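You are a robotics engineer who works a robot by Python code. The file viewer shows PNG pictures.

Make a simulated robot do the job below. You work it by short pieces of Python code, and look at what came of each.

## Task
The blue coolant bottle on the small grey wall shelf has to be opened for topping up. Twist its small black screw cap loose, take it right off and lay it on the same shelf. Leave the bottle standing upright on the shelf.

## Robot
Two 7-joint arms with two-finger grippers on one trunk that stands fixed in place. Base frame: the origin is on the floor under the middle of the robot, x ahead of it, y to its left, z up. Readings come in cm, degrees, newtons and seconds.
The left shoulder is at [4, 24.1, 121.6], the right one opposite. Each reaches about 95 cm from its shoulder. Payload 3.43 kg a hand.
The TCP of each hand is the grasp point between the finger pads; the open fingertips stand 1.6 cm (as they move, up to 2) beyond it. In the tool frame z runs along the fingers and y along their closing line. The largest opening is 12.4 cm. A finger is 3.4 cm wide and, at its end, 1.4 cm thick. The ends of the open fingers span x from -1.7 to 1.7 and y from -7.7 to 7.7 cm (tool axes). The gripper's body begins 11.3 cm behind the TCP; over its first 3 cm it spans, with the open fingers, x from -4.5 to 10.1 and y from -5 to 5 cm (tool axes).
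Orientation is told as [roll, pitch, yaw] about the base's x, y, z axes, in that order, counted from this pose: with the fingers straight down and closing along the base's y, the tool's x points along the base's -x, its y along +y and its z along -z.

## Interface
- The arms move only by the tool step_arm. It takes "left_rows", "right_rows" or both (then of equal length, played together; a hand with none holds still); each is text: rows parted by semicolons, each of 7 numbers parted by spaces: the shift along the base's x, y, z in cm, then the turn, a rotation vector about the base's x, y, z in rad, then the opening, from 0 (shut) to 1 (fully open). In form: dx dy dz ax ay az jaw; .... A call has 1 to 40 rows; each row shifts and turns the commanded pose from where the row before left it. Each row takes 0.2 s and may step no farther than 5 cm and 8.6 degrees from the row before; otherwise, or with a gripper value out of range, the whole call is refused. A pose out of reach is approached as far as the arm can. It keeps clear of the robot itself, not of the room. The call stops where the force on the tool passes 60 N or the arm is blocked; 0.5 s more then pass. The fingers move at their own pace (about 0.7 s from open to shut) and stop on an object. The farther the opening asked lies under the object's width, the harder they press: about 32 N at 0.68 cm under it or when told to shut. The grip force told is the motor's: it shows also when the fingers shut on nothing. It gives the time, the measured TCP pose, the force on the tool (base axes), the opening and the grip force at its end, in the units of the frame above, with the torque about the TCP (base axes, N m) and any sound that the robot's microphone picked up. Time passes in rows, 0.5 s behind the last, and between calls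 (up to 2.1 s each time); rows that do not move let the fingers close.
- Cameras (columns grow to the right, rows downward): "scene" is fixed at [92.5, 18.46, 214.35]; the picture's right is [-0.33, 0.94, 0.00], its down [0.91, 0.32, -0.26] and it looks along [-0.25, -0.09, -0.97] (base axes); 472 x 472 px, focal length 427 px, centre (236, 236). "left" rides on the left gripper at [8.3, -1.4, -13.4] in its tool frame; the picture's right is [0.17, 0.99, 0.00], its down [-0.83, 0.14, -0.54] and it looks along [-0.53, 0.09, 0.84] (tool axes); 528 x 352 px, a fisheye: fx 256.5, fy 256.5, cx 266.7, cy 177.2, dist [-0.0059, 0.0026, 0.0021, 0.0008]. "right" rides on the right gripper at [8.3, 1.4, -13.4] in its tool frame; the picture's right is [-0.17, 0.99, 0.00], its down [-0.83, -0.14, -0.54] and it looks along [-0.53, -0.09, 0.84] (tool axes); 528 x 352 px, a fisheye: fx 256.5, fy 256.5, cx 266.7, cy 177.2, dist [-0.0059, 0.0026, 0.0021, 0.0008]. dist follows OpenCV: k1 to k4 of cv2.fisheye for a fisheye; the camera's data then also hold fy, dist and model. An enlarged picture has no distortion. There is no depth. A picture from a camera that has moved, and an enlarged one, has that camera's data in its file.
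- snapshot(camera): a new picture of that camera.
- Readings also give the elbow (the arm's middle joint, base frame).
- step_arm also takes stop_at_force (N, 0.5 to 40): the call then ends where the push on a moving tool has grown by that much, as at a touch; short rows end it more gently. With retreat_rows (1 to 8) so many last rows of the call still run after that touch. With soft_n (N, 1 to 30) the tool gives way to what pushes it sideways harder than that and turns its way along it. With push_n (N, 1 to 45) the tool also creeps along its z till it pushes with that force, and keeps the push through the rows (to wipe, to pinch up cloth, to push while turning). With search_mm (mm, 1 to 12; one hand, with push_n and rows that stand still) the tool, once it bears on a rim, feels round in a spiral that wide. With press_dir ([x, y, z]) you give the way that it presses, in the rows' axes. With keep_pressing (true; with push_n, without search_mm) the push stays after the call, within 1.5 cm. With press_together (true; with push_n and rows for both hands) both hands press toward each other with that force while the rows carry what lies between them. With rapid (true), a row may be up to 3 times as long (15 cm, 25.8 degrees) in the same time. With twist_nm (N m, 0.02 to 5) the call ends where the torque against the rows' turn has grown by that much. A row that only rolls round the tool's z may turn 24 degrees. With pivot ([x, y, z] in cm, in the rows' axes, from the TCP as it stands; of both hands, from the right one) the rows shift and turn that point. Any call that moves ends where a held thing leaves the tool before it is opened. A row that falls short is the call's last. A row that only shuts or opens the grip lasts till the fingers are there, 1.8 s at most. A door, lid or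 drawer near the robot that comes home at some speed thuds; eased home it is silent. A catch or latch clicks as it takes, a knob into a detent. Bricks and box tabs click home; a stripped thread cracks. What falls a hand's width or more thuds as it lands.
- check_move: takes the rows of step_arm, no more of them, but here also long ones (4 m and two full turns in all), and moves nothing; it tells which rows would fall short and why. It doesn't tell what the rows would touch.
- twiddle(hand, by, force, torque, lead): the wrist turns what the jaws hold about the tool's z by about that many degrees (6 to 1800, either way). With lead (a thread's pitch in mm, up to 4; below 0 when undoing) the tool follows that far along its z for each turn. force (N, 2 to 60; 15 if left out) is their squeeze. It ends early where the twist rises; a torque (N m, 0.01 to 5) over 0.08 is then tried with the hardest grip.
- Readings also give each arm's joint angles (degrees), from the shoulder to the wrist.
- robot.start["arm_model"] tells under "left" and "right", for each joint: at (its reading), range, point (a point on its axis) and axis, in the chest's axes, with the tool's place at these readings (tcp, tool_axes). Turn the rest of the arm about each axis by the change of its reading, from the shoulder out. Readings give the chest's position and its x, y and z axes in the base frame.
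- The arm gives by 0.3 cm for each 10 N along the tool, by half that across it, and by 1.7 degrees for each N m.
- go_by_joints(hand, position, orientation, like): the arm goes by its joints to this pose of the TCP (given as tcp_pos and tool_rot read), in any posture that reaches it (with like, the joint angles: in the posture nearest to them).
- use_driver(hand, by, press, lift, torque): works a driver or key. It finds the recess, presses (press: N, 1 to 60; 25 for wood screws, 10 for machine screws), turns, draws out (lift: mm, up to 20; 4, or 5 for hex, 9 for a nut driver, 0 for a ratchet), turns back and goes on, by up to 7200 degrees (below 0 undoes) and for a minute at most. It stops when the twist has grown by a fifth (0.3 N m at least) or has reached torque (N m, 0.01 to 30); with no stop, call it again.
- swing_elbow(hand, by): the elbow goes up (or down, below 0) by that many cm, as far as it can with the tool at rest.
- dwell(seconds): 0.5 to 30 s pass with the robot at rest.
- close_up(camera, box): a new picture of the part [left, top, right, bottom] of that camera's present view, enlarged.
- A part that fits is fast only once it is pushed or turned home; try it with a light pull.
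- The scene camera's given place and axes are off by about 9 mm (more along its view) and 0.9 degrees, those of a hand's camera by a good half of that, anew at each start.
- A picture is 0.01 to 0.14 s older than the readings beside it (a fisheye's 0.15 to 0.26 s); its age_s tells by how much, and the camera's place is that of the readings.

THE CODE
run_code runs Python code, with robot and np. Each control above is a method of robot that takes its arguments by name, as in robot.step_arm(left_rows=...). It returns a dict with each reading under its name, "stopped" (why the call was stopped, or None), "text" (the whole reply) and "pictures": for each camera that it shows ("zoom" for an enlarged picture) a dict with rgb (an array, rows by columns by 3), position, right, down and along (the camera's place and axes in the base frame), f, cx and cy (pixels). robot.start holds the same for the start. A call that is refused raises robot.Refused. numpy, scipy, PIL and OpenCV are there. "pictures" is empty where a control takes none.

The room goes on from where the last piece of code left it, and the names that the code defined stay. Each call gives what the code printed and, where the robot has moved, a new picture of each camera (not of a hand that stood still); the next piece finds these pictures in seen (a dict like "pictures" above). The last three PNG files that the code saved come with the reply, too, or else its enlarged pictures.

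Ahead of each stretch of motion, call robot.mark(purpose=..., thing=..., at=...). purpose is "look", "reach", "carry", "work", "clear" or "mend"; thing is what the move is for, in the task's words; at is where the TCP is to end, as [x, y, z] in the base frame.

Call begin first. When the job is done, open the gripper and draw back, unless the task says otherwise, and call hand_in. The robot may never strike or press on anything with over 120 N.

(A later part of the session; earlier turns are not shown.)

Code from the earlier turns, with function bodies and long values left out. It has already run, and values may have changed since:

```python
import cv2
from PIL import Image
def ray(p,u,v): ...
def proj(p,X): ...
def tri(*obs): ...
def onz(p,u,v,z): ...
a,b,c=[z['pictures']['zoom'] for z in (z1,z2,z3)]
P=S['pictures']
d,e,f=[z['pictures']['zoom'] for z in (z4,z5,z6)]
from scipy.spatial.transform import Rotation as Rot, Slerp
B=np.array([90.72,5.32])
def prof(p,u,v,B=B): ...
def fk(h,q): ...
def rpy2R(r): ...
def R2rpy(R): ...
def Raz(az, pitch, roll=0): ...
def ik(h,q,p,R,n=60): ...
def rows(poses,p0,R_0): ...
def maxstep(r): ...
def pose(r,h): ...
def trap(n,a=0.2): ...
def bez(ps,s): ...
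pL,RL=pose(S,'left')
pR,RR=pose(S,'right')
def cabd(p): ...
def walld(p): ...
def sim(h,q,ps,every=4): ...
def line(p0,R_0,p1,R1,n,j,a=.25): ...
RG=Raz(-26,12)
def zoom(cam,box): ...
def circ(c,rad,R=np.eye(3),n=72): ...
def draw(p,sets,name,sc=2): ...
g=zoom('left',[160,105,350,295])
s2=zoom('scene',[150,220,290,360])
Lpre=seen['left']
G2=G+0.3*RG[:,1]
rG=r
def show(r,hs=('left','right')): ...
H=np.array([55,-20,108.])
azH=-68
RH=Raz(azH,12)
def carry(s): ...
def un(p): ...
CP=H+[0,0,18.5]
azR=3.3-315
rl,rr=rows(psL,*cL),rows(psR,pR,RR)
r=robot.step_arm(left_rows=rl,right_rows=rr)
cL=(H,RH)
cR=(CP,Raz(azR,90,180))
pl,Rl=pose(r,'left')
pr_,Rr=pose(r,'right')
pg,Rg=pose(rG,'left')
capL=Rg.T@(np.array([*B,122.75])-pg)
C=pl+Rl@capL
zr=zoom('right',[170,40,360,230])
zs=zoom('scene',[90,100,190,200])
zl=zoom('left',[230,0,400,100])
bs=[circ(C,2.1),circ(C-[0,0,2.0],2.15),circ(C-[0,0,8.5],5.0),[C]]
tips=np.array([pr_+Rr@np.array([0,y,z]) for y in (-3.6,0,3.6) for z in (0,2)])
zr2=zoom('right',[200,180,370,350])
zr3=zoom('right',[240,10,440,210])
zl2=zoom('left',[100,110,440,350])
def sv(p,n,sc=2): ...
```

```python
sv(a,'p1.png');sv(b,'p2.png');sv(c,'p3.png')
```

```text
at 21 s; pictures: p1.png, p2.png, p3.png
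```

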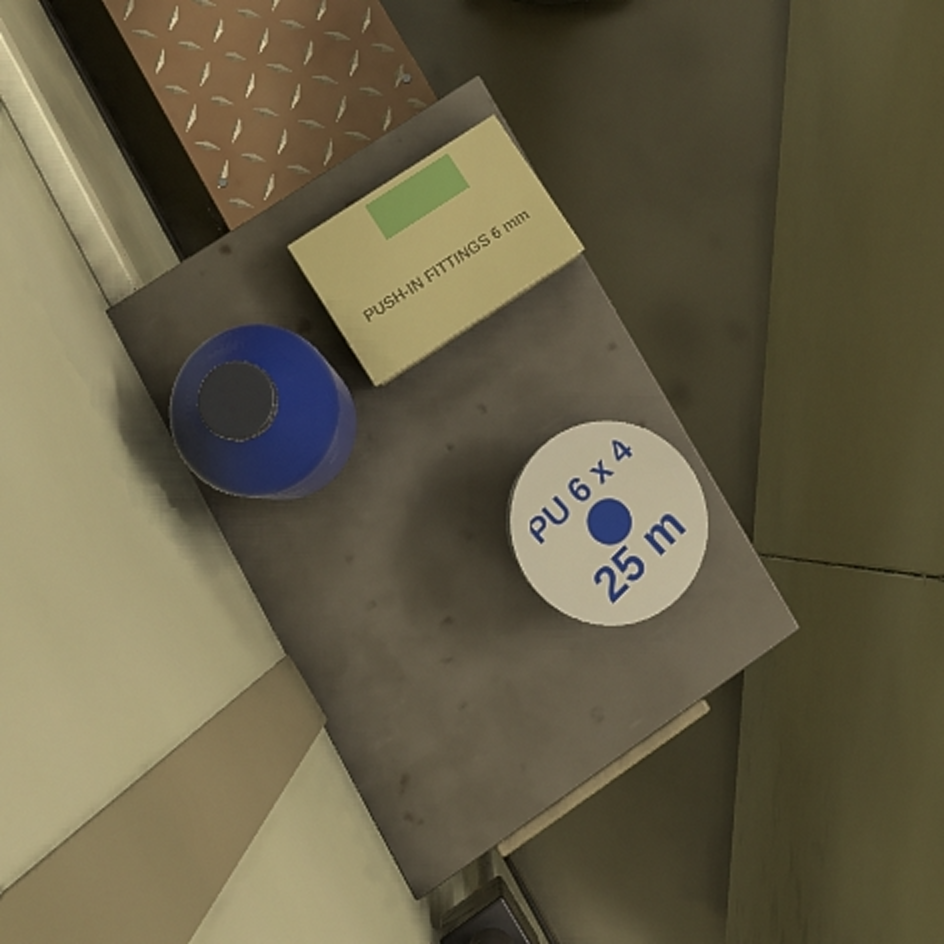

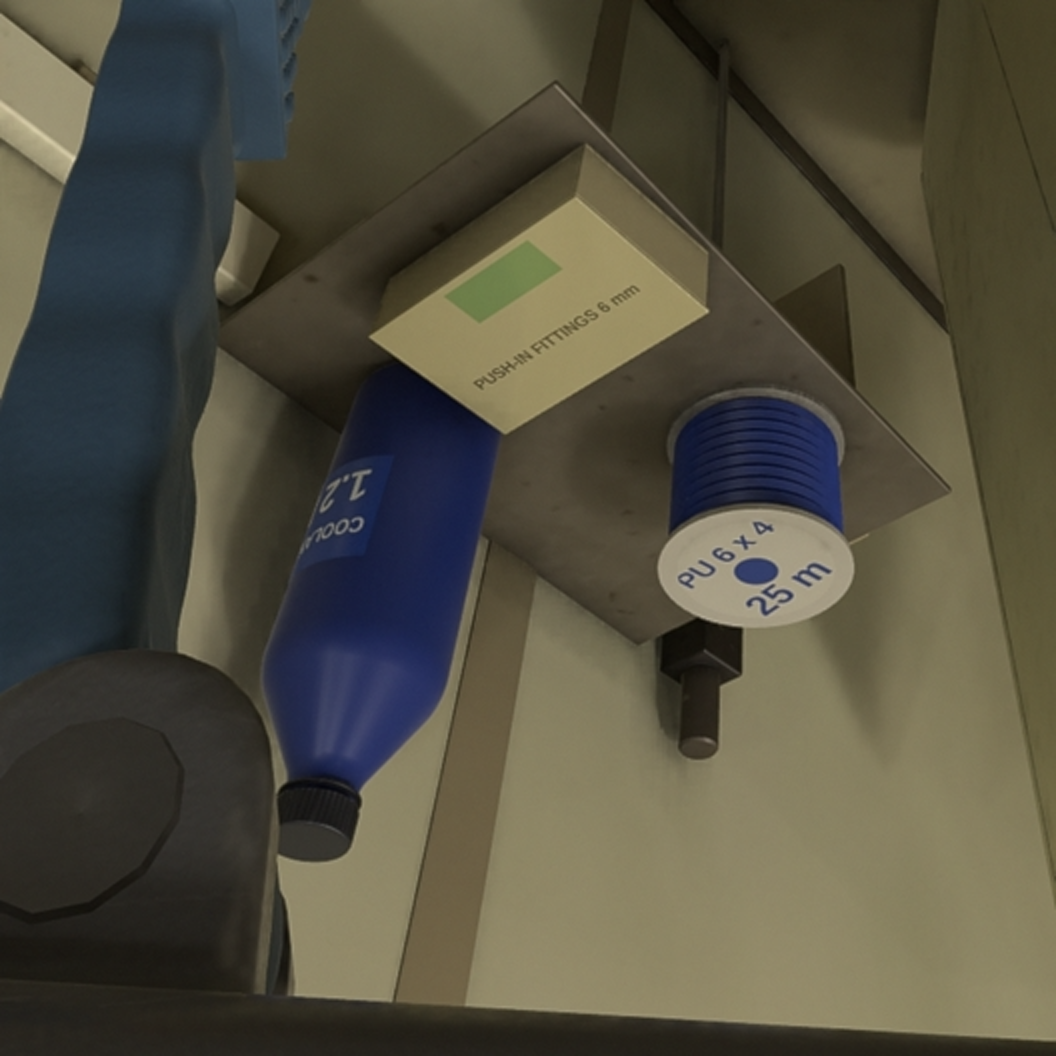

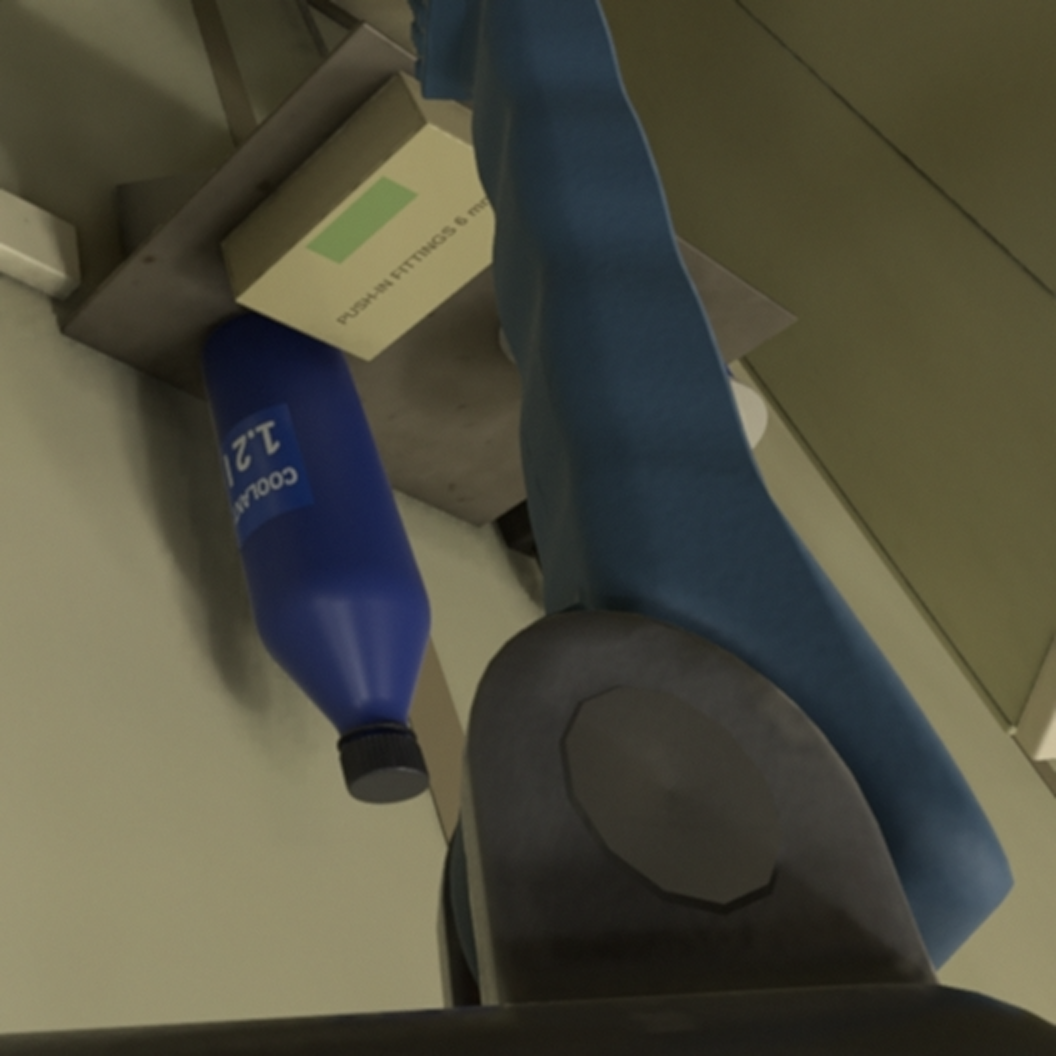

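```python
from scipy.optimize import least_squares
LPRE=(np.array([82.74,9.16,126.92]),rpy2R([0.4,77.9,154.6]));LH=(pl,Rl);RHp=(pr_,Rr);LS=(pL,RL);RS=(pR,RR)
Rfull=seen['right'];Sfull=seen['scene']
# (camera, picture, name, u, v (2x px), sigma(2x px), frame, side)
O=[]
def ad(cam,p,sig,**k):
    for n,(u,v) in k.items():O.append((cam,p,n,u/2,v/2,sig/2,None,1))
def adt(cam,p,sig,n,fr,side,u,v):O.append((cam,p,n,u/2,v/2,sig/2,fr,side))
ad('s',a,1.5,c1=(478,76),c2=(107,310),c3=(798,628),b1=(288,245),b2=(375,386),b3=(583,249),b4=(495,114),g1=(365,206),g2=(387,239),g3=(469,186),g4=(448,153),sp=(609,521),dot=(225,249))
ad('l',b,2,c1=(557,84),c3=(950,490),b1=(370,337),b2=(504,435),b3=(708,311),b4=(577,196),g1=(444,295),g2=(479,323),g3=(562,268),g4=(528,239),sp=(756,571),dot=(310,279))
ad('r',c,2,c1=(365,25),c2=(62,331),c3=(797,319),b1=(237,300),b2=(369,360),b4=(427,123),g1=(306,245),g2=(338,263),g3=(417,196),g4=(383,176),dot=(149,259))
ad('r',zr2,2.5,c2=(144,198),b1=(440,291),b2=(490,449),b3=(843,395),g1=(576,277),g2=(586,320),g3=(738,295),g4=(734,251),sp=(703,698),dot=(340,177))
ad('l',Lpre,2,c2=(635,507),c3=(92,598),b1=(585,609),b2=(440,568),sp=(192,552))
ad('l',g,3,c2=(862,777),b2=(357,949),cap0=(588,208),dot=(813,1022))
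ad('s',d,3,cap0=(413,434));ad('l',e,4,cap0=(476,872));ad('r',f,4,cap0=(558,860))
ad('s',P['scene'],1.5,k1=(426,342),k2=(475,416),k3=(569,413),top=(810,272));ad('r',zr3,2.5,k1=(383,236),k2=(567,314),k3=(770,140));ad('l',P['left'],1.5,top=(857,186))
ad('s',zs,3,cap=(439,443),kn=(135,857));ad('r',zr,3,cap=(540,574))
adt('s',s2,3,'piv',LPRE,1,530,146);adt('s',s2,3,'piv',LPRE,-1,712,322)
adt('s',zs,4,'piv',LH,1,858,460);adt('s',zs,4,'piv',LH,-1,863,707)
adt('r',zr,3,'piv',LH,1,996,381)
adt('l',zl2,3,'piv',LH,-1,200,689);adt('l',zl2,3,'piv',LH,1,843,735)
adt('r',P['right'],2,'piv',RS,1,801,653);adt('r',P['right'],3,'piv',RS,-1,264,676);adt('r',c,5,'piv',RS,1,672,792)
adt('s',zs,4,'tip7',RHp,-1,245,480);adt('s',zs,4,'tip7',RHp,1,571,322)
adt('r',zr,6,'tip7',RHp,-1,177,703);adt('r',zr,6,'tip7',RHp,1,857,604)
adt('s',s2,4,'tip12',LPRE,1,209,344);adt('s',s2,4,'tip12',LPRE,-1,528,669)
adt('l',Lpre,3,'tip12',LPRE,-1,324,276);adt('l',Lpre,3,'tip12',LPRE,1,739,338)
adt('r',P['right'],3,'tip12',RS,-1,313,343);adt('r',P['right'],3,'tip12',RS,1,746,277)
def corr(p,x):
    A=np.stack([p['right'],p['down'],p['along']],1);A2=A@Rot.from_rotvec(np.radians(x[3:])).as_matrix()
    q=dict(p);q['position']=p['position']+A@x[:3];q['right'],q['down'],q['along']=A2.T;return q
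def solveBA():
    names=sorted({o[2] for o in O if sum(o2[2]==o[2] for o2 in O)>1});init={'piv':[1.8,3.7,-10.3],'tip7':[0,4,2.5],'tip12':[0,7,2]}
    X0=[init[n] if n in init else tri(*[(o[1],o[3],o[4]) for o in O if o[2]==n])[0] for n in names]
    OO=[o for o in O if o[2] in names]
    def res(x):
        cams=dict(zip('slr',x[:18].reshape(3,6)));X=dict(zip(names,x[18:].reshape(-1,3)));out=[]
        for cam,p,n,u,v,sg,fr,side in OO:
            Y=X[n] if fr is None else fr[0]+fr[1]@(X[n]*[1,side,1])
            out+=list((proj(corr(p,cams[cam]),Y)[0]-[u,v])/sg)
        out+=list(x[:6]/.7)+list(x[6:18]/.4)+[X['tip7'][0]/.08,X['tip12'][0]/.08]
        return np.array(out)
    s=least_squares(res,np.r_[np.zeros(18),np.ravel(X0)],loss='soft_l1')
    rs=s.fun[:2*len(OO)].reshape(-1,2);print('rms',rs.std(),[(o[0],o[2],x.round(1)) for o,x in zip(OO,rs) if np.abs(x).max()>2])
    return dict(zip('slr',s.x[:18].reshape(3,6))),dict(zip(names,s.x[18:].reshape(-1,3)))
CAM,X=solveBA();print(CAM);print(X)
```

```text
rms 6.010092746613101 [('s', 'k1', array([-10.7,   4.5])), ('s', 'k2', array([  1.1, -46.9])), ('s', 'k3', array([  0.6, -63. ])), ('r', 'piv', array([-2.9,  1. ])), ('r', 'piv', array([-2.3,  1.4])), ('r', 'tip7', array([ 7.5, -0.2]))]
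{'s': array([ 0.15, -0.43, -0.66,  0.05,  0.1 ,  0.34]), 'l': array([-0.25, -0.01,  0.02, -0.41,  0.42,  0.25]), 'r': array([ 0.07, -0.04,  0.8 , -0.27,  0.31, -0.07])}
{'b1': array([ 78.97,   1.84, 101.02]), 'b2': array([ 85.88,  10.63, 100.97]), 'b3': array([ 72.66,  20.94, 101.  ]), 'b4': array([ 65.62,  12.21, 100.93]), 'c1': array([62.13,  9.92, 95.97]), 'c2': array([86.86, -9.38, 96.02]), 'c3': array([91.47, 42.65, 95.89]), 'cap': array([ 54.74, -19.82, 120.79]), 'cap0': array([ 90.28,   5.35, 122.94]), 'dot': array([80.1 , -3.04, 96.08]), 'g1': array([ 74.68,   5.87, 100.96]), 'g2': array([ 76.38,   8.03, 101.02]), 'g3': array([ 71.08,  12.16, 101.04]), 'g4': array([ 69.34,  10.04, 101.01]), 'k1': array([ 35.47, -13.26,  66.88]), 'k2': array([31.35, -1.48, 68.17]), 'k3': array([ 5.13, 12.1 , 36.68]), 'piv': array([  1.45,   3.78, -10.44]), 'sp': array([ 89.3 ,  27.6 , 105.93]), 'tip12': array([0.8 , 7.02, 0.93]), 'tip7': array([0.02, 4.65, 3.07]), 'top': array([ 24.  ,  43.47, 110.42])}
at 21 s; pictures: none, as the robot has not moved
```

```python
O=[o for o in O if not o[2].startswith('tip') and not (o[0]=='s' and o[2] in('k1','k2','k3'))]
ad('s',P['scene'],1.5,k1=(475,416),k2=(569,413),k3=(611,338))
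def solveBA():
    names=sorted({o[2] for o in O if sum(o2[2]==o[2] for o2 in O)>1});init={'piv':[1.8,3.7,-10.3]}
    X0=[init[n] if n in init else tri(*[(o[1],o[3],o[4]) for o in O if o[2]==n])[0] for n in names]
    OO=[o for o in O if o[2] in names]
    def res(x):
        cams=dict(zip('slr',x[:18].reshape(3,6)));X=dict(zip(names,x[18:].reshape(-1,3)));out=[]
        for cam,p,n,u,v,sg,fr,side in OO:
            Y=X[n] if fr is None else fr[0]+fr[1]@(X[n]*[1,side,1])
            out+=list((proj(corr(p,cams[cam]),Y)[0]-[u,v])/sg)
        out+=list(x[:6]/.7)+list(x[6:18]/.35)
        return np.array(out)
    s=least_squares(res,np.r_[np.zeros(18),np.ravel(X0)],loss='soft_l1',f_scale=2)
    rs=s.fun[:2*len(OO)].reshape(-1,2);print('rms',rs.std(),[(o[0],o[2],x.round(1)) for o,x in zip(OO,rs) if np.abs(x).max()>2])
    sd=np.sqrt(np.diag(np.linalg.inv(s.jac.T@s.jac)));print('sd',{n:v for n,v in zip(names,sd[18:].reshape(-1,3)) if n in('cap','c2','piv')})
    return dict(zip('slr',s.x[:18].reshape(3,6))),dict(zip(names,s.x[18:].reshape(-1,3)))
CAM,X=solveBA();print(CAM);print(X)
C=X['cap']
print('cap via left hand',pl+Rl@Rg.T@(X['cap0']-pg))
bs=[circ(C,2.1),circ(C-[0,0,1.6],2.15),circ(C-[0,0,8.3],5.0),[C]]
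tips=np.array([pr_+Rr@np.array([0,y,z]) for y in (-3.6,0,3.6) for z in (-2,-1,0,1,2)])
draw(corr(zr,CAM['r']),bs+[tips],'o1.png');draw(corr(zs,CAM['s']),bs+[tips],'o2.png');draw(corr(zl,CAM['l']),bs+[tips],'o3.png',1)
```

```text
rms 0.5548007720034724 [('r', 'piv', array([-2.6,  1. ]))]
sd {'c2': array([0.1 , 0.09, 0.17]), 'cap': array([0.07, 0.07, 0.14]), 'piv': array([0.09, 0.05, 0.06])}
{'s': array([ 0.18, -0.56, -0.67, -0.04,  0.06,  0.31]), 'l': array([-0.26, -0.06, -0.  , -0.43,  0.42,  0.25]), 'r': array([ 0.02, -0.16,  0.71, -0.33,  0.29, -0.07])}
{'b1': array([ 79.03,   1.81, 100.94]), 'b2': array([ 85.93,  10.61, 100.91]), 'b3': array([ 72.69,  20.94, 100.94]), 'b4': array([ 65.66,  12.2 , 100.84]), 'c1': array([62.17,  9.91, 95.85]), 'c2': array([86.93, -9.43, 95.93]), 'c3': array([91.52, 42.68, 95.85]), 'cap': array([ 54.74, -19.9 , 120.63]), 'cap0': array([ 90.31,   5.34, 122.95]), 'dot': array([80.15, -3.08, 95.99]), 'g1': array([ 74.73,   5.86, 100.88]), 'g2': array([ 76.43,   8.01, 100.94]), 'g3': array([ 71.12,  12.15, 100.96]), 'g4': array([ 69.38,  10.03, 100.93]), 'k1': array([24.88, -3.89,  7.22]), 'k2': array([16.47, 18.63,  7.53]), 'k3': array([-7.62, 22.93,  6.65]), 'piv': array([  1.44,   3.82, -10.4 ]), 'sp': array([ 89.36,  27.61, 105.9 ]), 'top': array([ 23.98,  43.47, 110.35])}
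cap via left hand [ 54.77 -19.96 120.71]
at 21 s; pictures: o1.png, o2.png, o3.png
```

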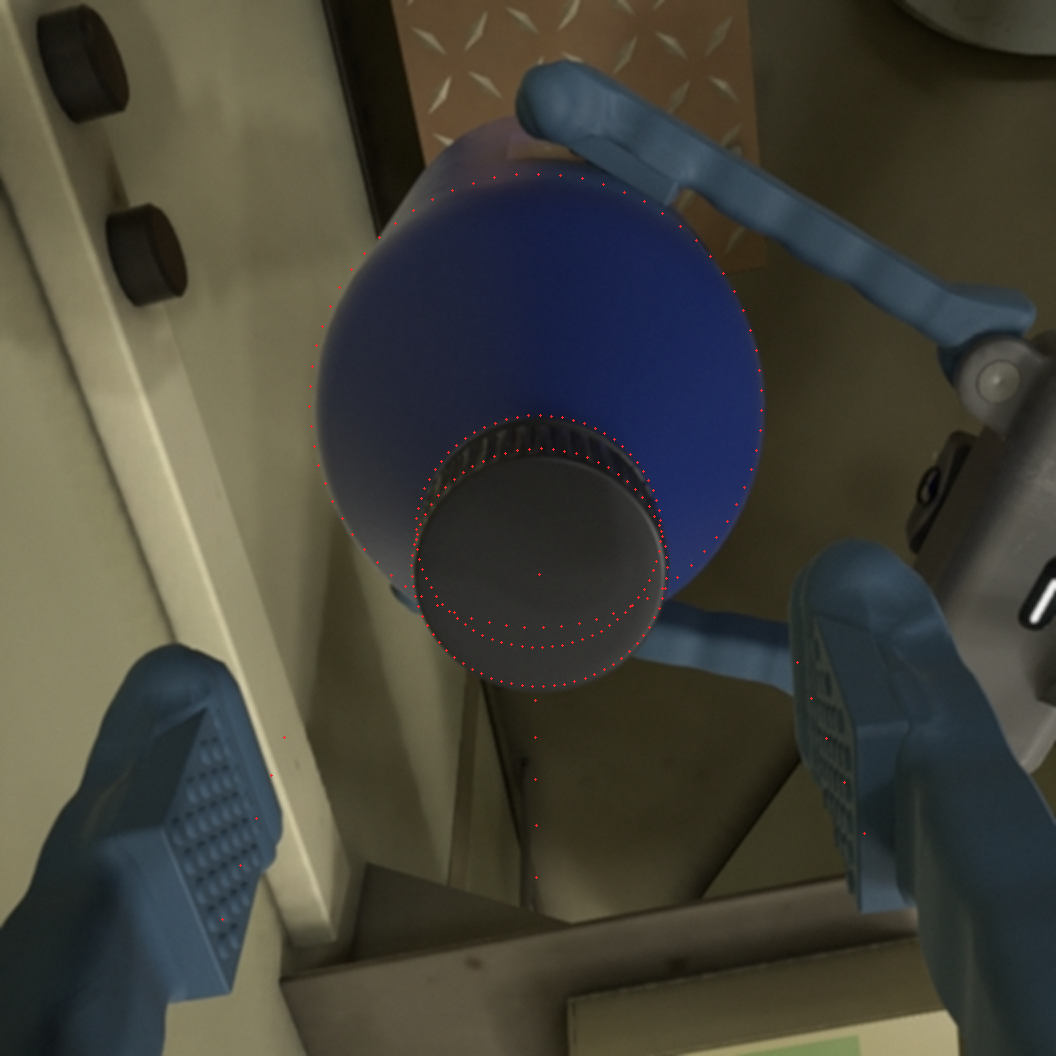

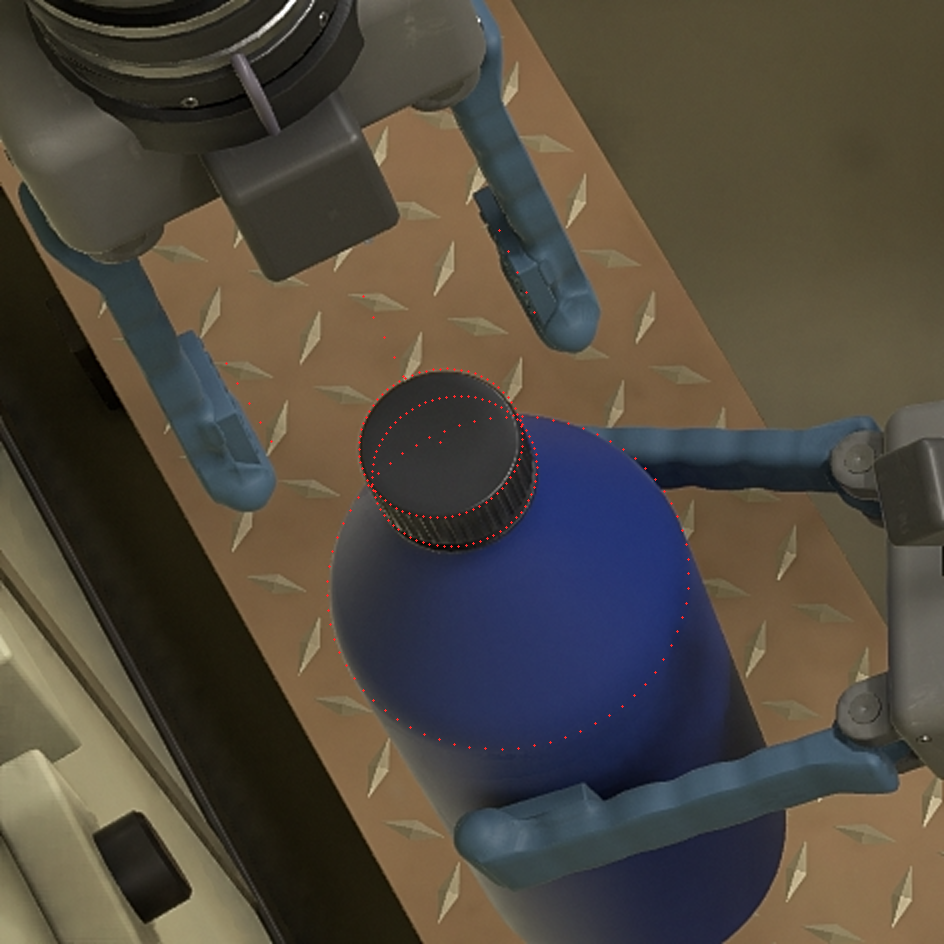

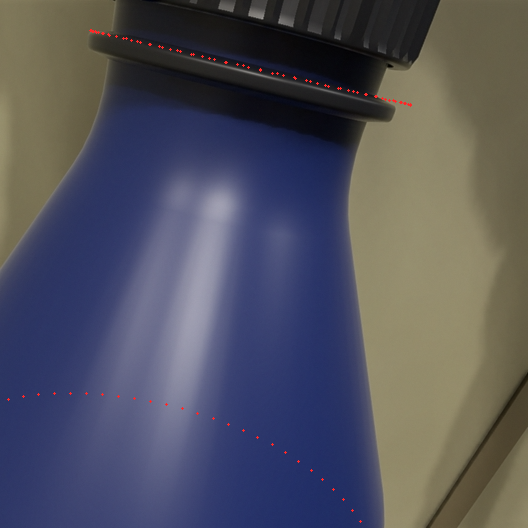

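```python
CG=np.array([54.77,-19.96,121.05])
ps=line(cR[0],cR[1],CG,cR[1],6,0.5,.35);ps=[(p,R,0.58-0.16*(i+1)/6) for i,(p,R,j) in enumerate(ps)]
robot.mark(purpose='reach',thing='black screw cap',at=[float(x) for x in CG])
r=robot.step_arm(right_rows=rows(ps,*cR));cR=(CG,cR[1]);show(r)
def look():
    global zr_,zs_,zl_
    zr_=corr(zoom('right',[190,100,350,260]),CAM['r']);zs_=corr(zoom('scene',[100,110,180,190]),CAM['s']);zl_=corr(zoom('left',[240,0,400,80]),CAM['l'])
look()
```

```text
t 22.1 stopped None
  left_tcp_pos: [54.96, -20.06, 108.02]
  left_tool_rot: [-0.5, 77.9, 111.4]
  left_contact_force: [-0.5, 0.0, -11.5]
  left_torque: [-0.09, -0.01, 0.0]
  left_opening: 10.37
  left_grasp_force: 29.5
  left_joint angles: [51.6, 14.1, -57.5, 104.1, -140.7, 43.9, -7.2]
  left_elbow: [33.59, 30.43, 100.36]
  right_tcp_pos: [54.69, -19.99, 121.04]
  right_tool_rot: [0.0, 0.1, 48.0]
  right_contact_force: [-0.1, 0.4, -0.5]
  right_torque: [0.0, -0.02, -0.02]
  right_opening: 5.18
  right_grasp_force: 0.1
  right_joint angles: [111.9, 35.2, -84.6, 83.7, -128.1, 141.2, 129.4]
  right_elbow: [33.42, -42.62, 133.57]
  right joints allow a turn about the tool's z of: [60.0, -310.0]
at 22 s; pictures: scene, right, 039_zoom.png, 040_zoom.png, 041_zoom.png
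```

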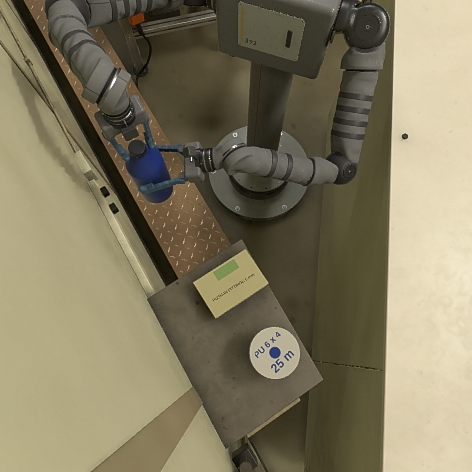

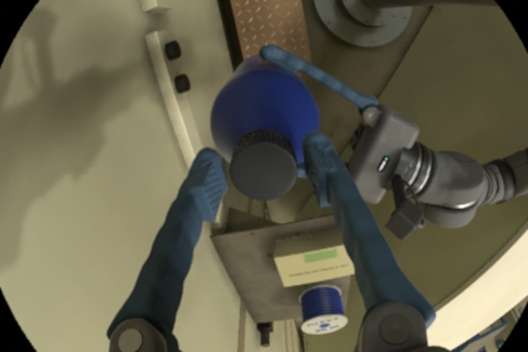

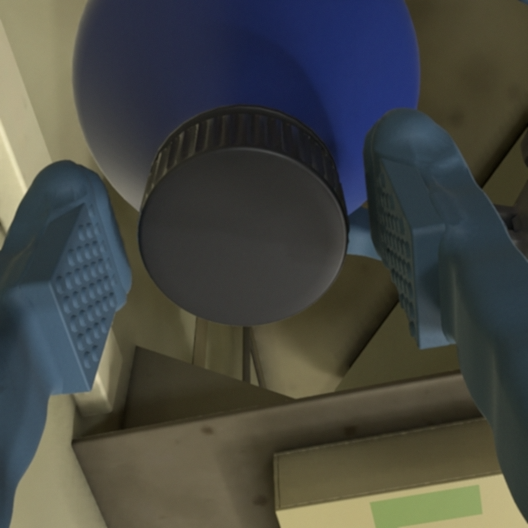

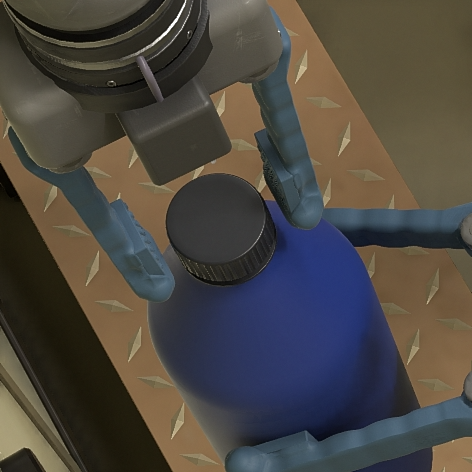

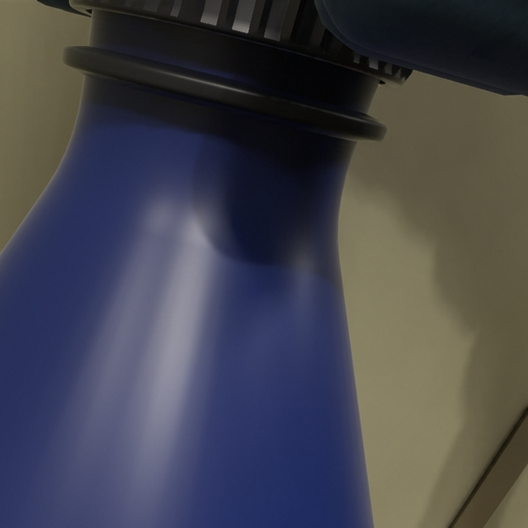

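```python
CG=CG+[0.08,-0.02,-0.18]
robot.mark(purpose='reach',thing='black screw cap',at=[float(x) for x in CG])
r=robot.step_arm(right_rows=rows([(CG,cR[1],0.38),(CG,cR[1],0.33),(CG,cR[1],0)],*cR));cR=(CG,cR[1]);show(r)
look();Z0=(zr_,zs_,zl_)
def turn(deg,n,lead=0.3,**k):
    global azR,cR,r
    ps=[(cR[0]+[0,0,lead*deg/360*s],Raz(azR+deg*s,90,180),0) for s in (np.arange(n)+1)/n]
    r=robot.step_arm(right_rows=rows(ps,*cR),**k);azR+=deg;cR=ps[-1][:2];show(r)
if np.linalg.norm(r['right_contact_force'])<10 and 3.6<r['right_opening']<4.8:
    robot.mark(purpose='work',thing='black screw cap',at=[float(x) for x in CG])
    turn(60,8)
look()
```

```text
t 23.2 stopped None
  left_tcp_pos: [54.98, -20.07, 108.01]
  left_tool_rot: [0.0, 77.7, 112.0]
  left_contact_force: [0.4, -0.6, -10.4]
  left_mean force: [0.48, 0.46, -10.88]
  left_torque: [0.0, 0.07, 0.0]
  left_opening: 10.37
  left_grasp_force: 29.2
  left_joint angles: [51.6, 14.0, -57.5, 104.0, -140.7, 44.0, -7.2]
  left_elbow: [33.59, 30.43, 100.36]
  right_tcp_pos: [54.84, -19.98, 120.86]
  right_tool_rot: [0.1, 0.2, 48.0]
  right_contact_force: [-0.9, 0.4, -0.8]
  right_mean force: [-0.86, 0.36, 0.0]
  right_torque: [0.01, 0.03, 0.01]
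  right_opening: 4.1
  right_grasp_force: 31.1
  right_joint angles: [111.5, 35.1, -84.5, 83.6, -128.1, 141.0, 129.5]
  right_elbow: [33.5, -42.7, 133.57]
  right joints allow a turn about the tool's z of: [60.0, -310.0]
t 25.3 stopped None
  left_tcp_pos: [54.97, -20.09, 108.07]
  left_tool_rot: [1.9, 77.7, 113.9]
  left_contact_force: [1.2, -1.2, -9.2]
  left_torque: [-0.07, 0.31, 0.06]
  left_opening: 10.37
  left_grasp_force: 29.9
  left_joint angles: [51.6, 13.9, -57.4, 104.0, -140.7, 44.3, -6.9]
  left_elbow: [33.64, 30.41, 100.52]
  right_tcp_pos: [54.87, -19.99, 120.92]
  right_tool_rot: [-0.4, -0.3, 108.0]
  right_contact_force: [0.0, 2.1, -0.3]
  right_torque: [0.17, -0.27, -0.08]
  right_opening: 4.1
  right_grasp_force: 31.8
  right_joint angles: [116.5, 35.6, -92.0, 83.9, -118.3, 132.5, 74.2]
  right_elbow: [32.38, -42.8, 135.6]
  right joints allow a turn about the tool's z of: [120.0, -250.0]
at 25 s; pictures: scene, right, 048_zoom.png, 049_zoom.png, 050_zoom.png
```

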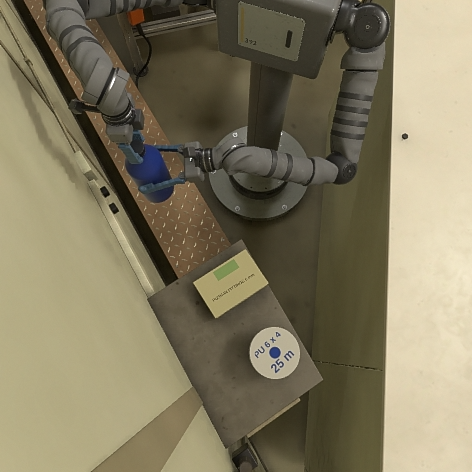

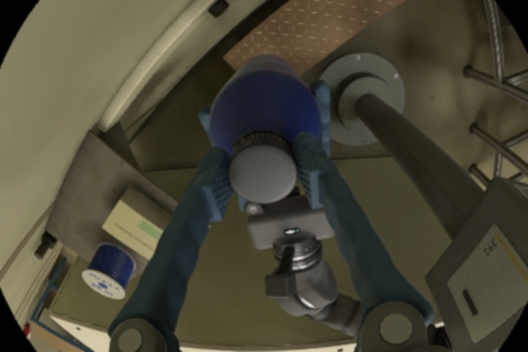

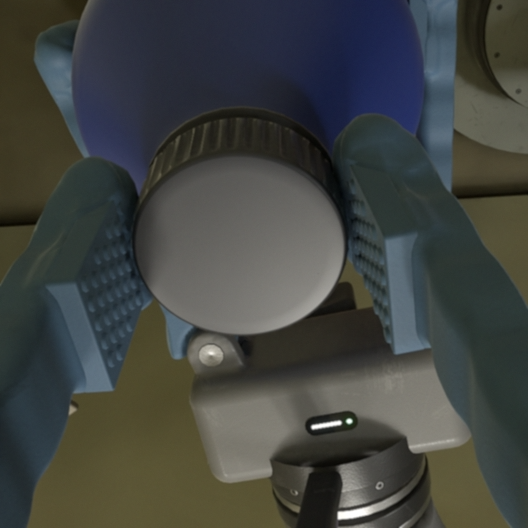

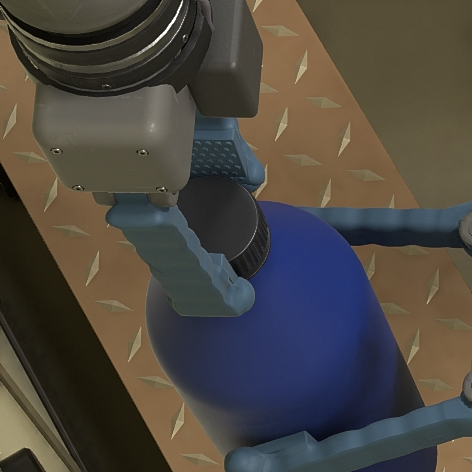

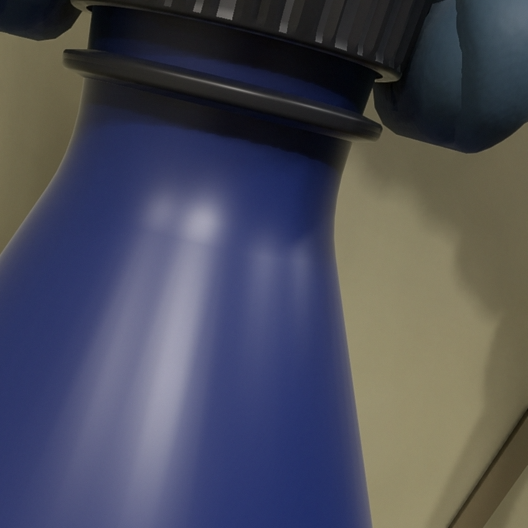

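```python
def turn(deg,n,shift,**k):
    global azR,cR,r
    ps=[(cR[0]+np.array(shift)*s,Raz(azR+deg*s,90,180),0) for s in (np.arange(n)+1)/n]
    rr=rows(ps,*cR);ck=robot.check_move(right_rows=rr)['text'];print(ck)
    if ck.startswith('every'):
        robot.mark(purpose='work',thing='black screw cap',at=[float(x) for x in ps[-1][0]])
        r=robot.step_arm(right_rows=rr,**k);azR+=deg;cR=ps[-1][:2];show(r)
turn(238,28,[-0.06,0.08,0.27])
look()
```

```text
every row is in reach
t 31.4 stopped None
  left_tcp_pos: [54.98, -20.07, 108.02]
  left_tool_rot: [-0.4, 77.7, 111.6]
  left_contact_force: [-0.2, -0.2, -10.3]
  left_torque: [-0.02, 0.03, 0.01]
  left_opening: 10.37
  left_grasp_force: 29.1
  left_joint angles: [51.6, 14.0, -57.5, 104.0, -140.7, 44.0, -7.2]
  left_elbow: [33.33, 30.4, 100.61]
  right_tcp_pos: [54.82, -20.02, 121.17]
  right_tool_rot: [0.1, 0.0, -14.0]
  right_contact_force: [-0.5, -0.3, -0.5]
  right_torque: [0.04, -0.01, -0.01]
  right_opening: 4.1
  right_grasp_force: 32.2
  right_joint angles: [128.3, 33.3, -110.6, 83.4, -98.9, 117.9, -160.0]
  right_elbow: [29.78, -41.63, 140.71]
  right joints allow a turn about the tool's z of: [350.0, -10.0]
at 31 s; pictures: scene, right, 054_zoom.png, 055_zoom.png, 056_zoom.png
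```

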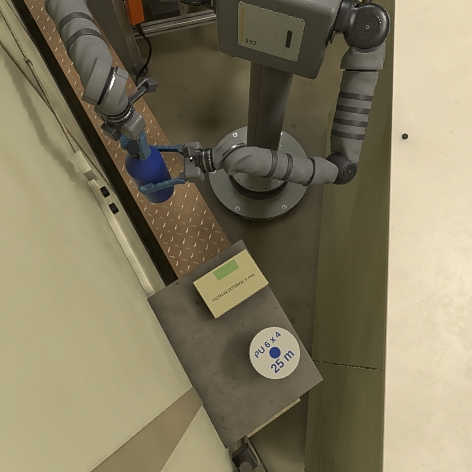

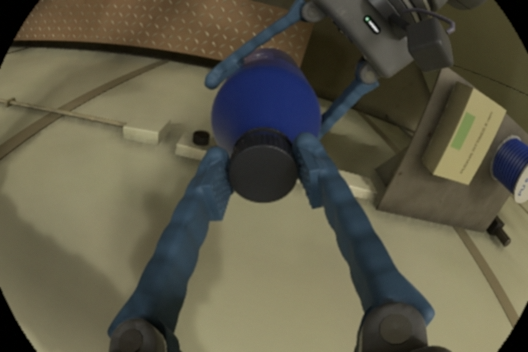

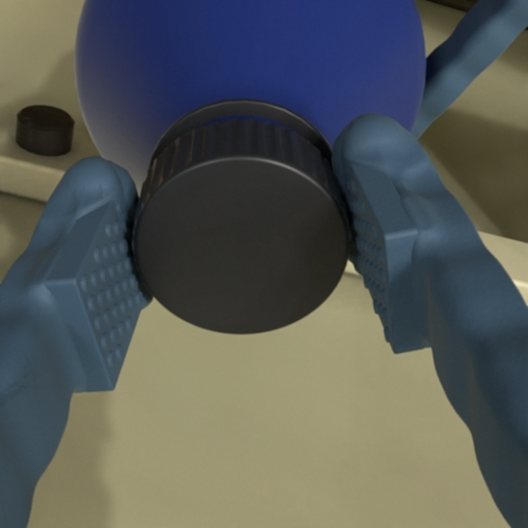

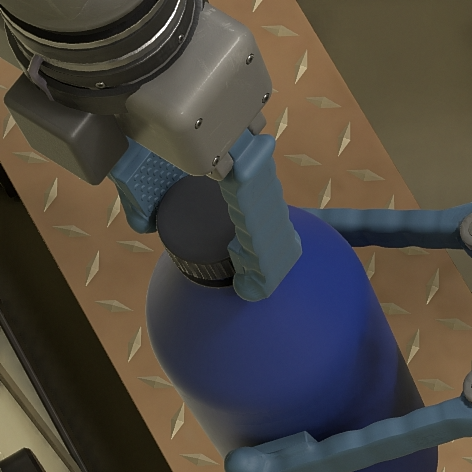

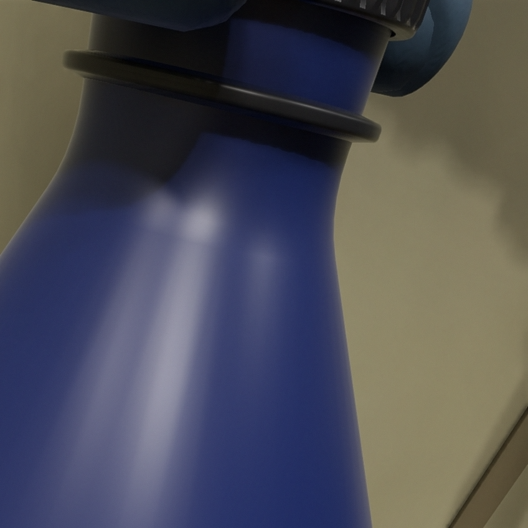

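```python
ps=[(cR[0]+[0,0,z],cR[1],0) for z in (0.1,0.2,0.3,0.4,0.55,0.75,1.0,1.4,1.8)]
robot.mark(purpose='work',thing='black screw cap',at=[float(x) for x in ps[-1][0]])
r=robot.step_arm(right_rows=rows(ps,*cR),stop_at_force=4);show(r)
look()
```

```text
t 33.6 stopped None
  left_tcp_pos: [54.96, -20.06, 108.02]
  left_tool_rot: [-0.5, 77.9, 111.5]
  left_contact_force: [-0.1, 0.1, -11.0]
  left_torque: [-0.04, -0.01, 0.0]
  left_opening: 10.37
  left_grasp_force: 29.8
  left_joint angles: [51.5, 14.1, -57.5, 104.1, -140.7, 43.9, -7.3]
  left_elbow: [33.33, 30.4, 100.61]
  right_tcp_pos: [54.8, -19.96, 122.99]
  right_tool_rot: [0.2, 0.0, -14.0]
  right_contact_force: [0.3, -1.4, 0.1]
  right_torque: [0.0, 0.01, 0.0]
  right_opening: 4.1
  right_grasp_force: 31.3
  right_joint angles: [130.0, 32.4, -111.0, 81.3, -98.6, 120.0, -162.1]
  right_elbow: [29.42, -41.4, 141.76]
  right joints allow a turn about the tool's z of: [360.0, -10.0]
at 34 s; pictures: scene, right, 059_zoom.png, 060_zoom.png, 061_zoom.png
```

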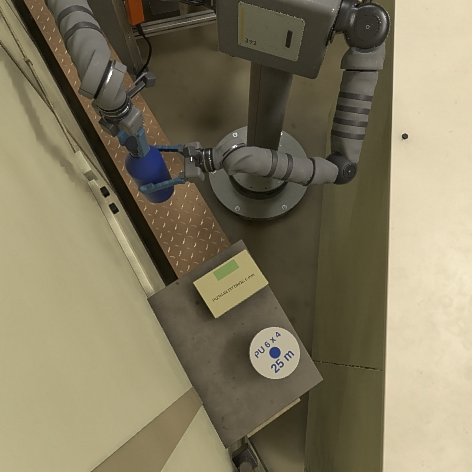

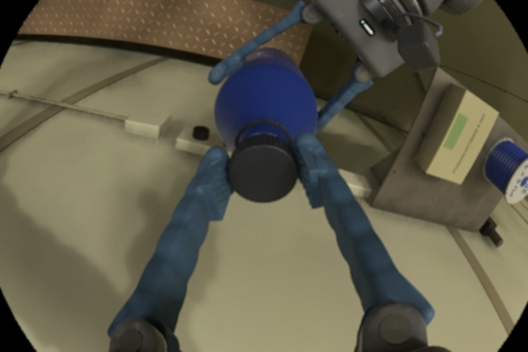

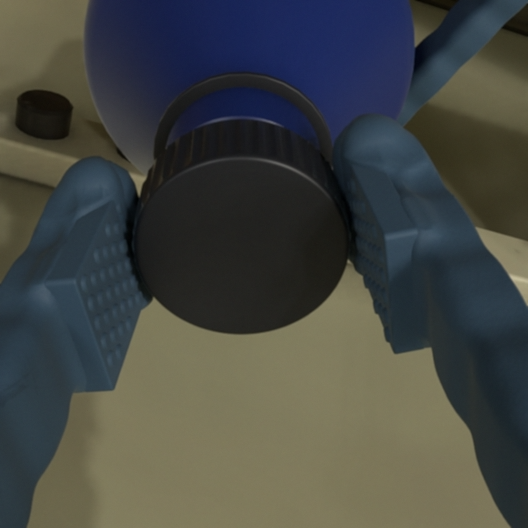

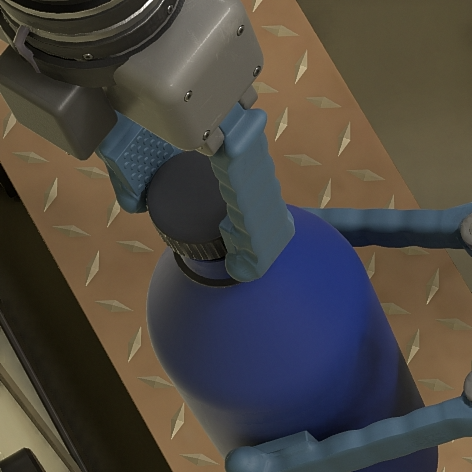

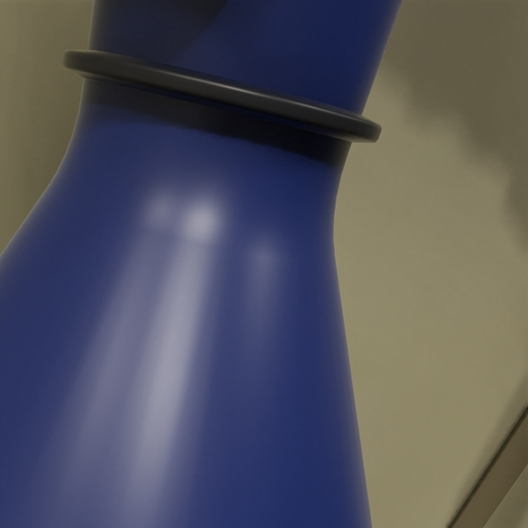

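```python
cR=(cR[0]+[0,0,1.8],cR[1])
c2=X['c2'][:2];nd=(X['c1']-X['c2'])[:2];nd/=np.linalg.norm(nd);ud=np.array([nd[1],-nd[0]]);ZS=95.92
def UN(p): v=np.array(p)[...,:2]-c2;return np.stack([v@ud,v@nd],-1)
def place(u,n,az,pit,roll):
    R=Raz(az,pit,roll);cb=np.r_[c2+u*ud+n*nd,ZS+2.15*np.cos(np.radians(pit))];return cb-1.45*R[:,2],R
def clear(p,R,op=5.2):
    F=np.array([[x,s*(op/2+1.5+max(0,-z)*0.07),z] for x in np.linspace(-1.7,1.7,5) for s in(-1,1) for z in np.linspace(-10,1.9,25)])
    Bd=np.array([[x,y,z] for x,ys in((-3,(-5,5)),(3,(-5,5)),(10.1,(-1,3.5))) for y in ys for z in(-11.3,-14.3)])
    W=p+np.r_[F,Bd]@R.T;q=UN(W)
    dbox=np.linalg.norm(np.maximum(0,np.c_[UN(X['b1'])[0]-q[:,0],UN(X['b1'])[1]-q[:,1],W[:,2]-101]),axis=1).min()
    return np.array([dbox,((W[:,:2]-c2)@[-0.761,0.648]).min(),np.linalg.norm(W[:,:2]-X['cap0'][:2],axis=1).min()-5,W[:,2].min()-ZS])
for az,pit,roll,n in [(5,56,180,5.6),(10,56,180,5.8),(15,56,180,6),(20,56,180,6.2),(10,58,180,5.8),(15,58,180,6),(25,56,360,6.4)]:
    p,R=place(4.0,n,az,pit,roll)
    ps=[(bez([cR[0],cR[0]+[12,5,0],p+[-4,-2,10],p+[0,0,2.5]],s),Raz(-13.7+(az+13.7)*s,90+(pit-90)*s,180+(roll-180)*s),0) for s in trap(30)]+[(p,R,0)]
    print(az,pit,roll,p,clear(p,R),robot.check_move(right_rows=rows(ps,*cR),left_rows=rows([(np.array([60,25,125.]),RG,0)]*31,*cL))['text'])
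```

```text
5 56 180 [84.17 -2.9  98.32] [ 1.01  1.68  0.64 -0.12] every row is in reach
10 56 180 [84.02 -2.85 98.32] [ 1.06  1.74  0.89 -0.12] every row is in reach
15 56 180 [83.88 -2.8  98.32] [ 1.34  1.84  1.21 -0.12] right hand would fall short: row 24, 25, 26, 27, 28, 29, 30, 31 (row 24: joint 7 at its end (1 is at the shoulder); short by 1.5 cm and 2.0 degrees; another posture of the arm reaches the last pose)
20 56 180 [83.74 -2.74 98.32] [ 1.52  1.98  1.58 -0.12] right hand would fall short: row 19, 20, 21, 22, 23, 24, 25, 26, 27, 28, 29, 30, 31 (row 19: joint 7 at its end (1 is at the shoulder); short by 1.1 cm and 1.0 degrees; another posture of the arm reaches the last pose)
10 58 180 [84.06 -2.84 98.29] [ 1.11  1.73  0.88 -0.14] right hand would fall short: row 23, 24, 25, 26, 27, 28, 29, 30, 31 (row 23: joint 7 at its end (1 is at the shoulder); short by 0.4 cm and 0.0 degrees; another posture of the arm reaches the last pose)
15 58 180 [83.92 -2.79 98.29] [ 1.32  1.83  1.19 -0.14] right hand would fall short: row 19, 20, 21, 22, 23, 24, 25, 26, 27, 28, 29, 30, 31 (row 19: joint 7 at its end (1 is at the shoulder); short by 0.6 cm and 1.0 degrees; another posture of the arm reaches the last pose)
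25 56 360 [83.61 -2.68 98.32] [ 1.7   2.14  2.   -0.12] every row is in reach
at 34 s; pictures: scene
```

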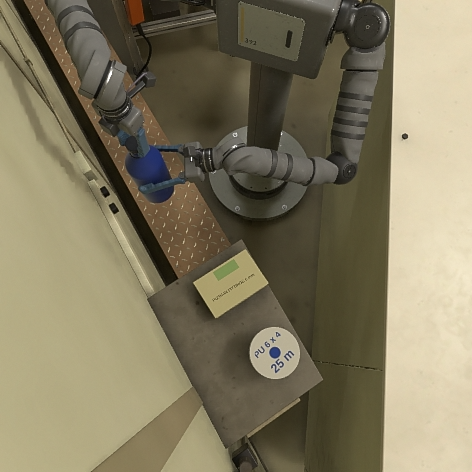

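```python
GB=G2+np.r_[1.5*ud,0];HOV=GB+[0,0,1.2]
from scipy.interpolate import CubicSpline
way=np.array([H,H+[5,3.2,0.6],H+[12,8,4.3],[77,-5,117],[86,1.6,118.2],GB+[-1.0,-1.0,6.8],GB+[0,0,4],HOV])
def along(way,n,a=.25):
    t=np.r_[0,np.cumsum(np.linalg.norm(np.diff(way,axis=0),axis=1)**0.75)];cs=CubicSpline(t/t[-1],way,bc_type='natural');return [(cs(s),s) for s in trap(n,a)]
pts=along(way,30)
psL=[(p,Raz(azH+(-26-azH)*np.clip((p[0]-H[0])/(GB[0]-H[0]),0,1),12),0) for p,s in pts]
print([(UN(p).round(1).tolist(),round(float(p[2]-14.35),1)) for p,_,_ in psL])
sim('left',r['left_joint angles'],psL,5)
RUP=cR[0]+[0,0,1.5]
psR=line(cR[0],cR[1],RUP,cR[1],3,0);psR+=[psR[-1]]*27
rl,rr=rows(psL,*cL),rows(psR,*cR);print(maxstep(rl))
print(robot.check_move(left_rows=rl,right_rows=rr)['text'])
```

```text
[([-27.9, 18.6], 93.7), ([-27.5, 18.5], 93.7), ([-26.8, 18.2], 93.7), ([-25.9, 17.9], 93.7), ([-24.7, 17.5], 93.8), ([-23.2, 17.0], 94.1), ([-21.5, 16.4], 94.5), ([-19.5, 15.7], 95.3), ([-17.5, 15.1], 96.3), ([-15.4, 14.5], 97.4), ([-13.2, 13.8], 98.5), ([-11.0, 13.1], 99.6), ([-8.7, 12.4], 100.6), ([-6.4, 11.7], 101.5), ([-4.0, 11.0], 102.3), ([-1.7, 10.3], 102.9), ([0.7, 9.6], 103.3), ([3.0, 8.9], 103.6), ([5.4, 8.2], 103.8), ([7.8, 7.6], 103.8), ([10.1, 7.1], 103.8), ([12.2, 6.6], 103.5), ([13.8, 6.3], 102.7), ([14.7, 6.2], 101.4), ([15.1, 6.2], 100.1), ([15.2, 6.2], 99.0), ([15.1, 6.2], 98.2), ([15.1, 6.2], 97.7), ([15.1, 6.2], 97.3), ([15.1, 6.2], 97.2)]
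4 [ 57.9 -18.1 108.2] [  52.   15.  -56.  102. -141.   43.   -7.] 0.01 elb [ 33.  31. 101.] wr [ 48.   4. 113.] cab 10.0 wall 67.4
9 [ 66.1 -12.6 111.7] [  56.   16.  -51.   96. -142.   45.   -5.] 0.0 elb [ 35.  32. 103.] wr [ 52.   7. 117.] cab 9.3 wall 67.0
14 [ 75.8  -5.9 116.6] [  64.   16.  -48.   84. -144.   47.   -4.] 0.0 elb [ 37.  32. 108.] wr [ 59.  11. 122.] cab 9.7 wall 65.4
19 [ 85.7   1.4 118.2] [  70.   13.  -45.   65. -144.   42.   -6.] 0.0 elb [ 39.  30. 111.] wr [ 66.  14. 123.] cab 12.0 wall 62.9
24 [ 91.3   6.2 114.5] [  71.   10.  -43.   49. -140.   33.  -11.] 0.0 elb [ 39.  28. 112.] wr [ 70.  17. 120.] cab 14.2 wall 61.1
29 [ 91.3   6.2 111.5] [  69.    9.  -43.   48. -138.   30.  -12.] 0.0 elb [ 39.  28. 111.] wr [ 70.  17. 117.] cab 14.2 wall 61.3
(30, np.float64(2.5871822510213693), np.float64(2.3319382261824506))
every row is in reach
at 34 s; pictures: scene
```

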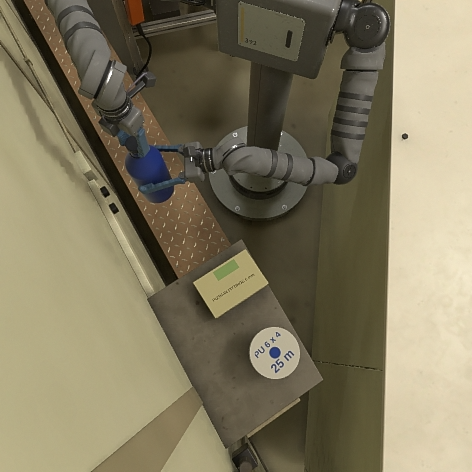

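```python
robot.mark(purpose='carry',thing='blue coolant bottle',at=[float(x) for x in GB])
r=robot.step_arm(left_rows=rl,right_rows=rr);cL=psL[-1][:2];cR=psR[-1][:2];show(r)
if r['stopped'] is None and r['left_contact_force'][2]<-9 and np.hypot(*r['left_contact_force'][:2])<3:
    ps=[(HOV-[0,0,z],RG,0) for z in (0.3,0.6,0.8,0.95,1.1,1.2,1.3,1.4,1.5,1.6,1.7)]
    r=robot.step_arm(left_rows=rows(ps,*cL),stop_at_force=8);show(r,['left'])
s3=zoom('scene',[135,245,275,385])
```

```text
t 39.8 stopped None
  left_tcp_pos: [91.28, 6.4, 111.51]
  left_tool_rot: [-0.6, 77.7, 153.7]
  left_contact_force: [-0.1, -0.2, -10.0]
  left_torque: [-0.03, -0.08, 0.0]
  left_opening: 10.37
  left_grasp_force: 29.6
  left_joint angles: [68.9, 9.5, -42.8, 48.7, -139.5, 30.9, -11.8]
  left_elbow: [38.89, 28.19, 110.69]
  right_tcp_pos: [54.84, -19.86, 124.4]
  right_tool_rot: [0.1, 0.0, -14.0]
  right_contact_force: [-0.1, -0.1, -0.3]
  right_torque: [-0.03, 0.01, 0.03]
  right_opening: 4.1
  right_grasp_force: 32.0
  right_joint angles: [131.3, 31.3, -111.5, 79.3, -98.5, 121.9, -164.2]
  right_elbow: [29.19, -40.54, 142.48]
  left joints allow a turn about the tool's z of: [260.0, -220.0]
  right joints allow a turn about the tool's z of: [360.0, 0.0]
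t 42.4 stopped stopped in row 10 (left hand): the force on the tool changed by as much as was asked; the commanded pose now lies on the row's line, as far along as the tool got
  left_tcp_pos: [91.29, 6.38, 110.37]
  left_tool_rot: [-0.6, 78.1, 153.6]
  left_contact_force: [-0.8, 0.2, -5.3]
  left_torque: [-0.06, 0.0, 0.03]
  left_opening: 10.37
  left_grasp_force: 29.2
  left_joint angles: [67.8, 9.5, -42.7, 48.6, -139.0, 29.3, -12.2]
  left_elbow: [38.8, 27.84, 109.87]
  left joints allow a turn about the tool's z of: [250.0, -220.0]
  stopped in row 10 (left hand): the force on the tool changed by as much as was asked; the commanded pose now lies on the row's line, as far along as the tool got
at 42 s; pictures: scene, right, left, 075_zoom.png
```

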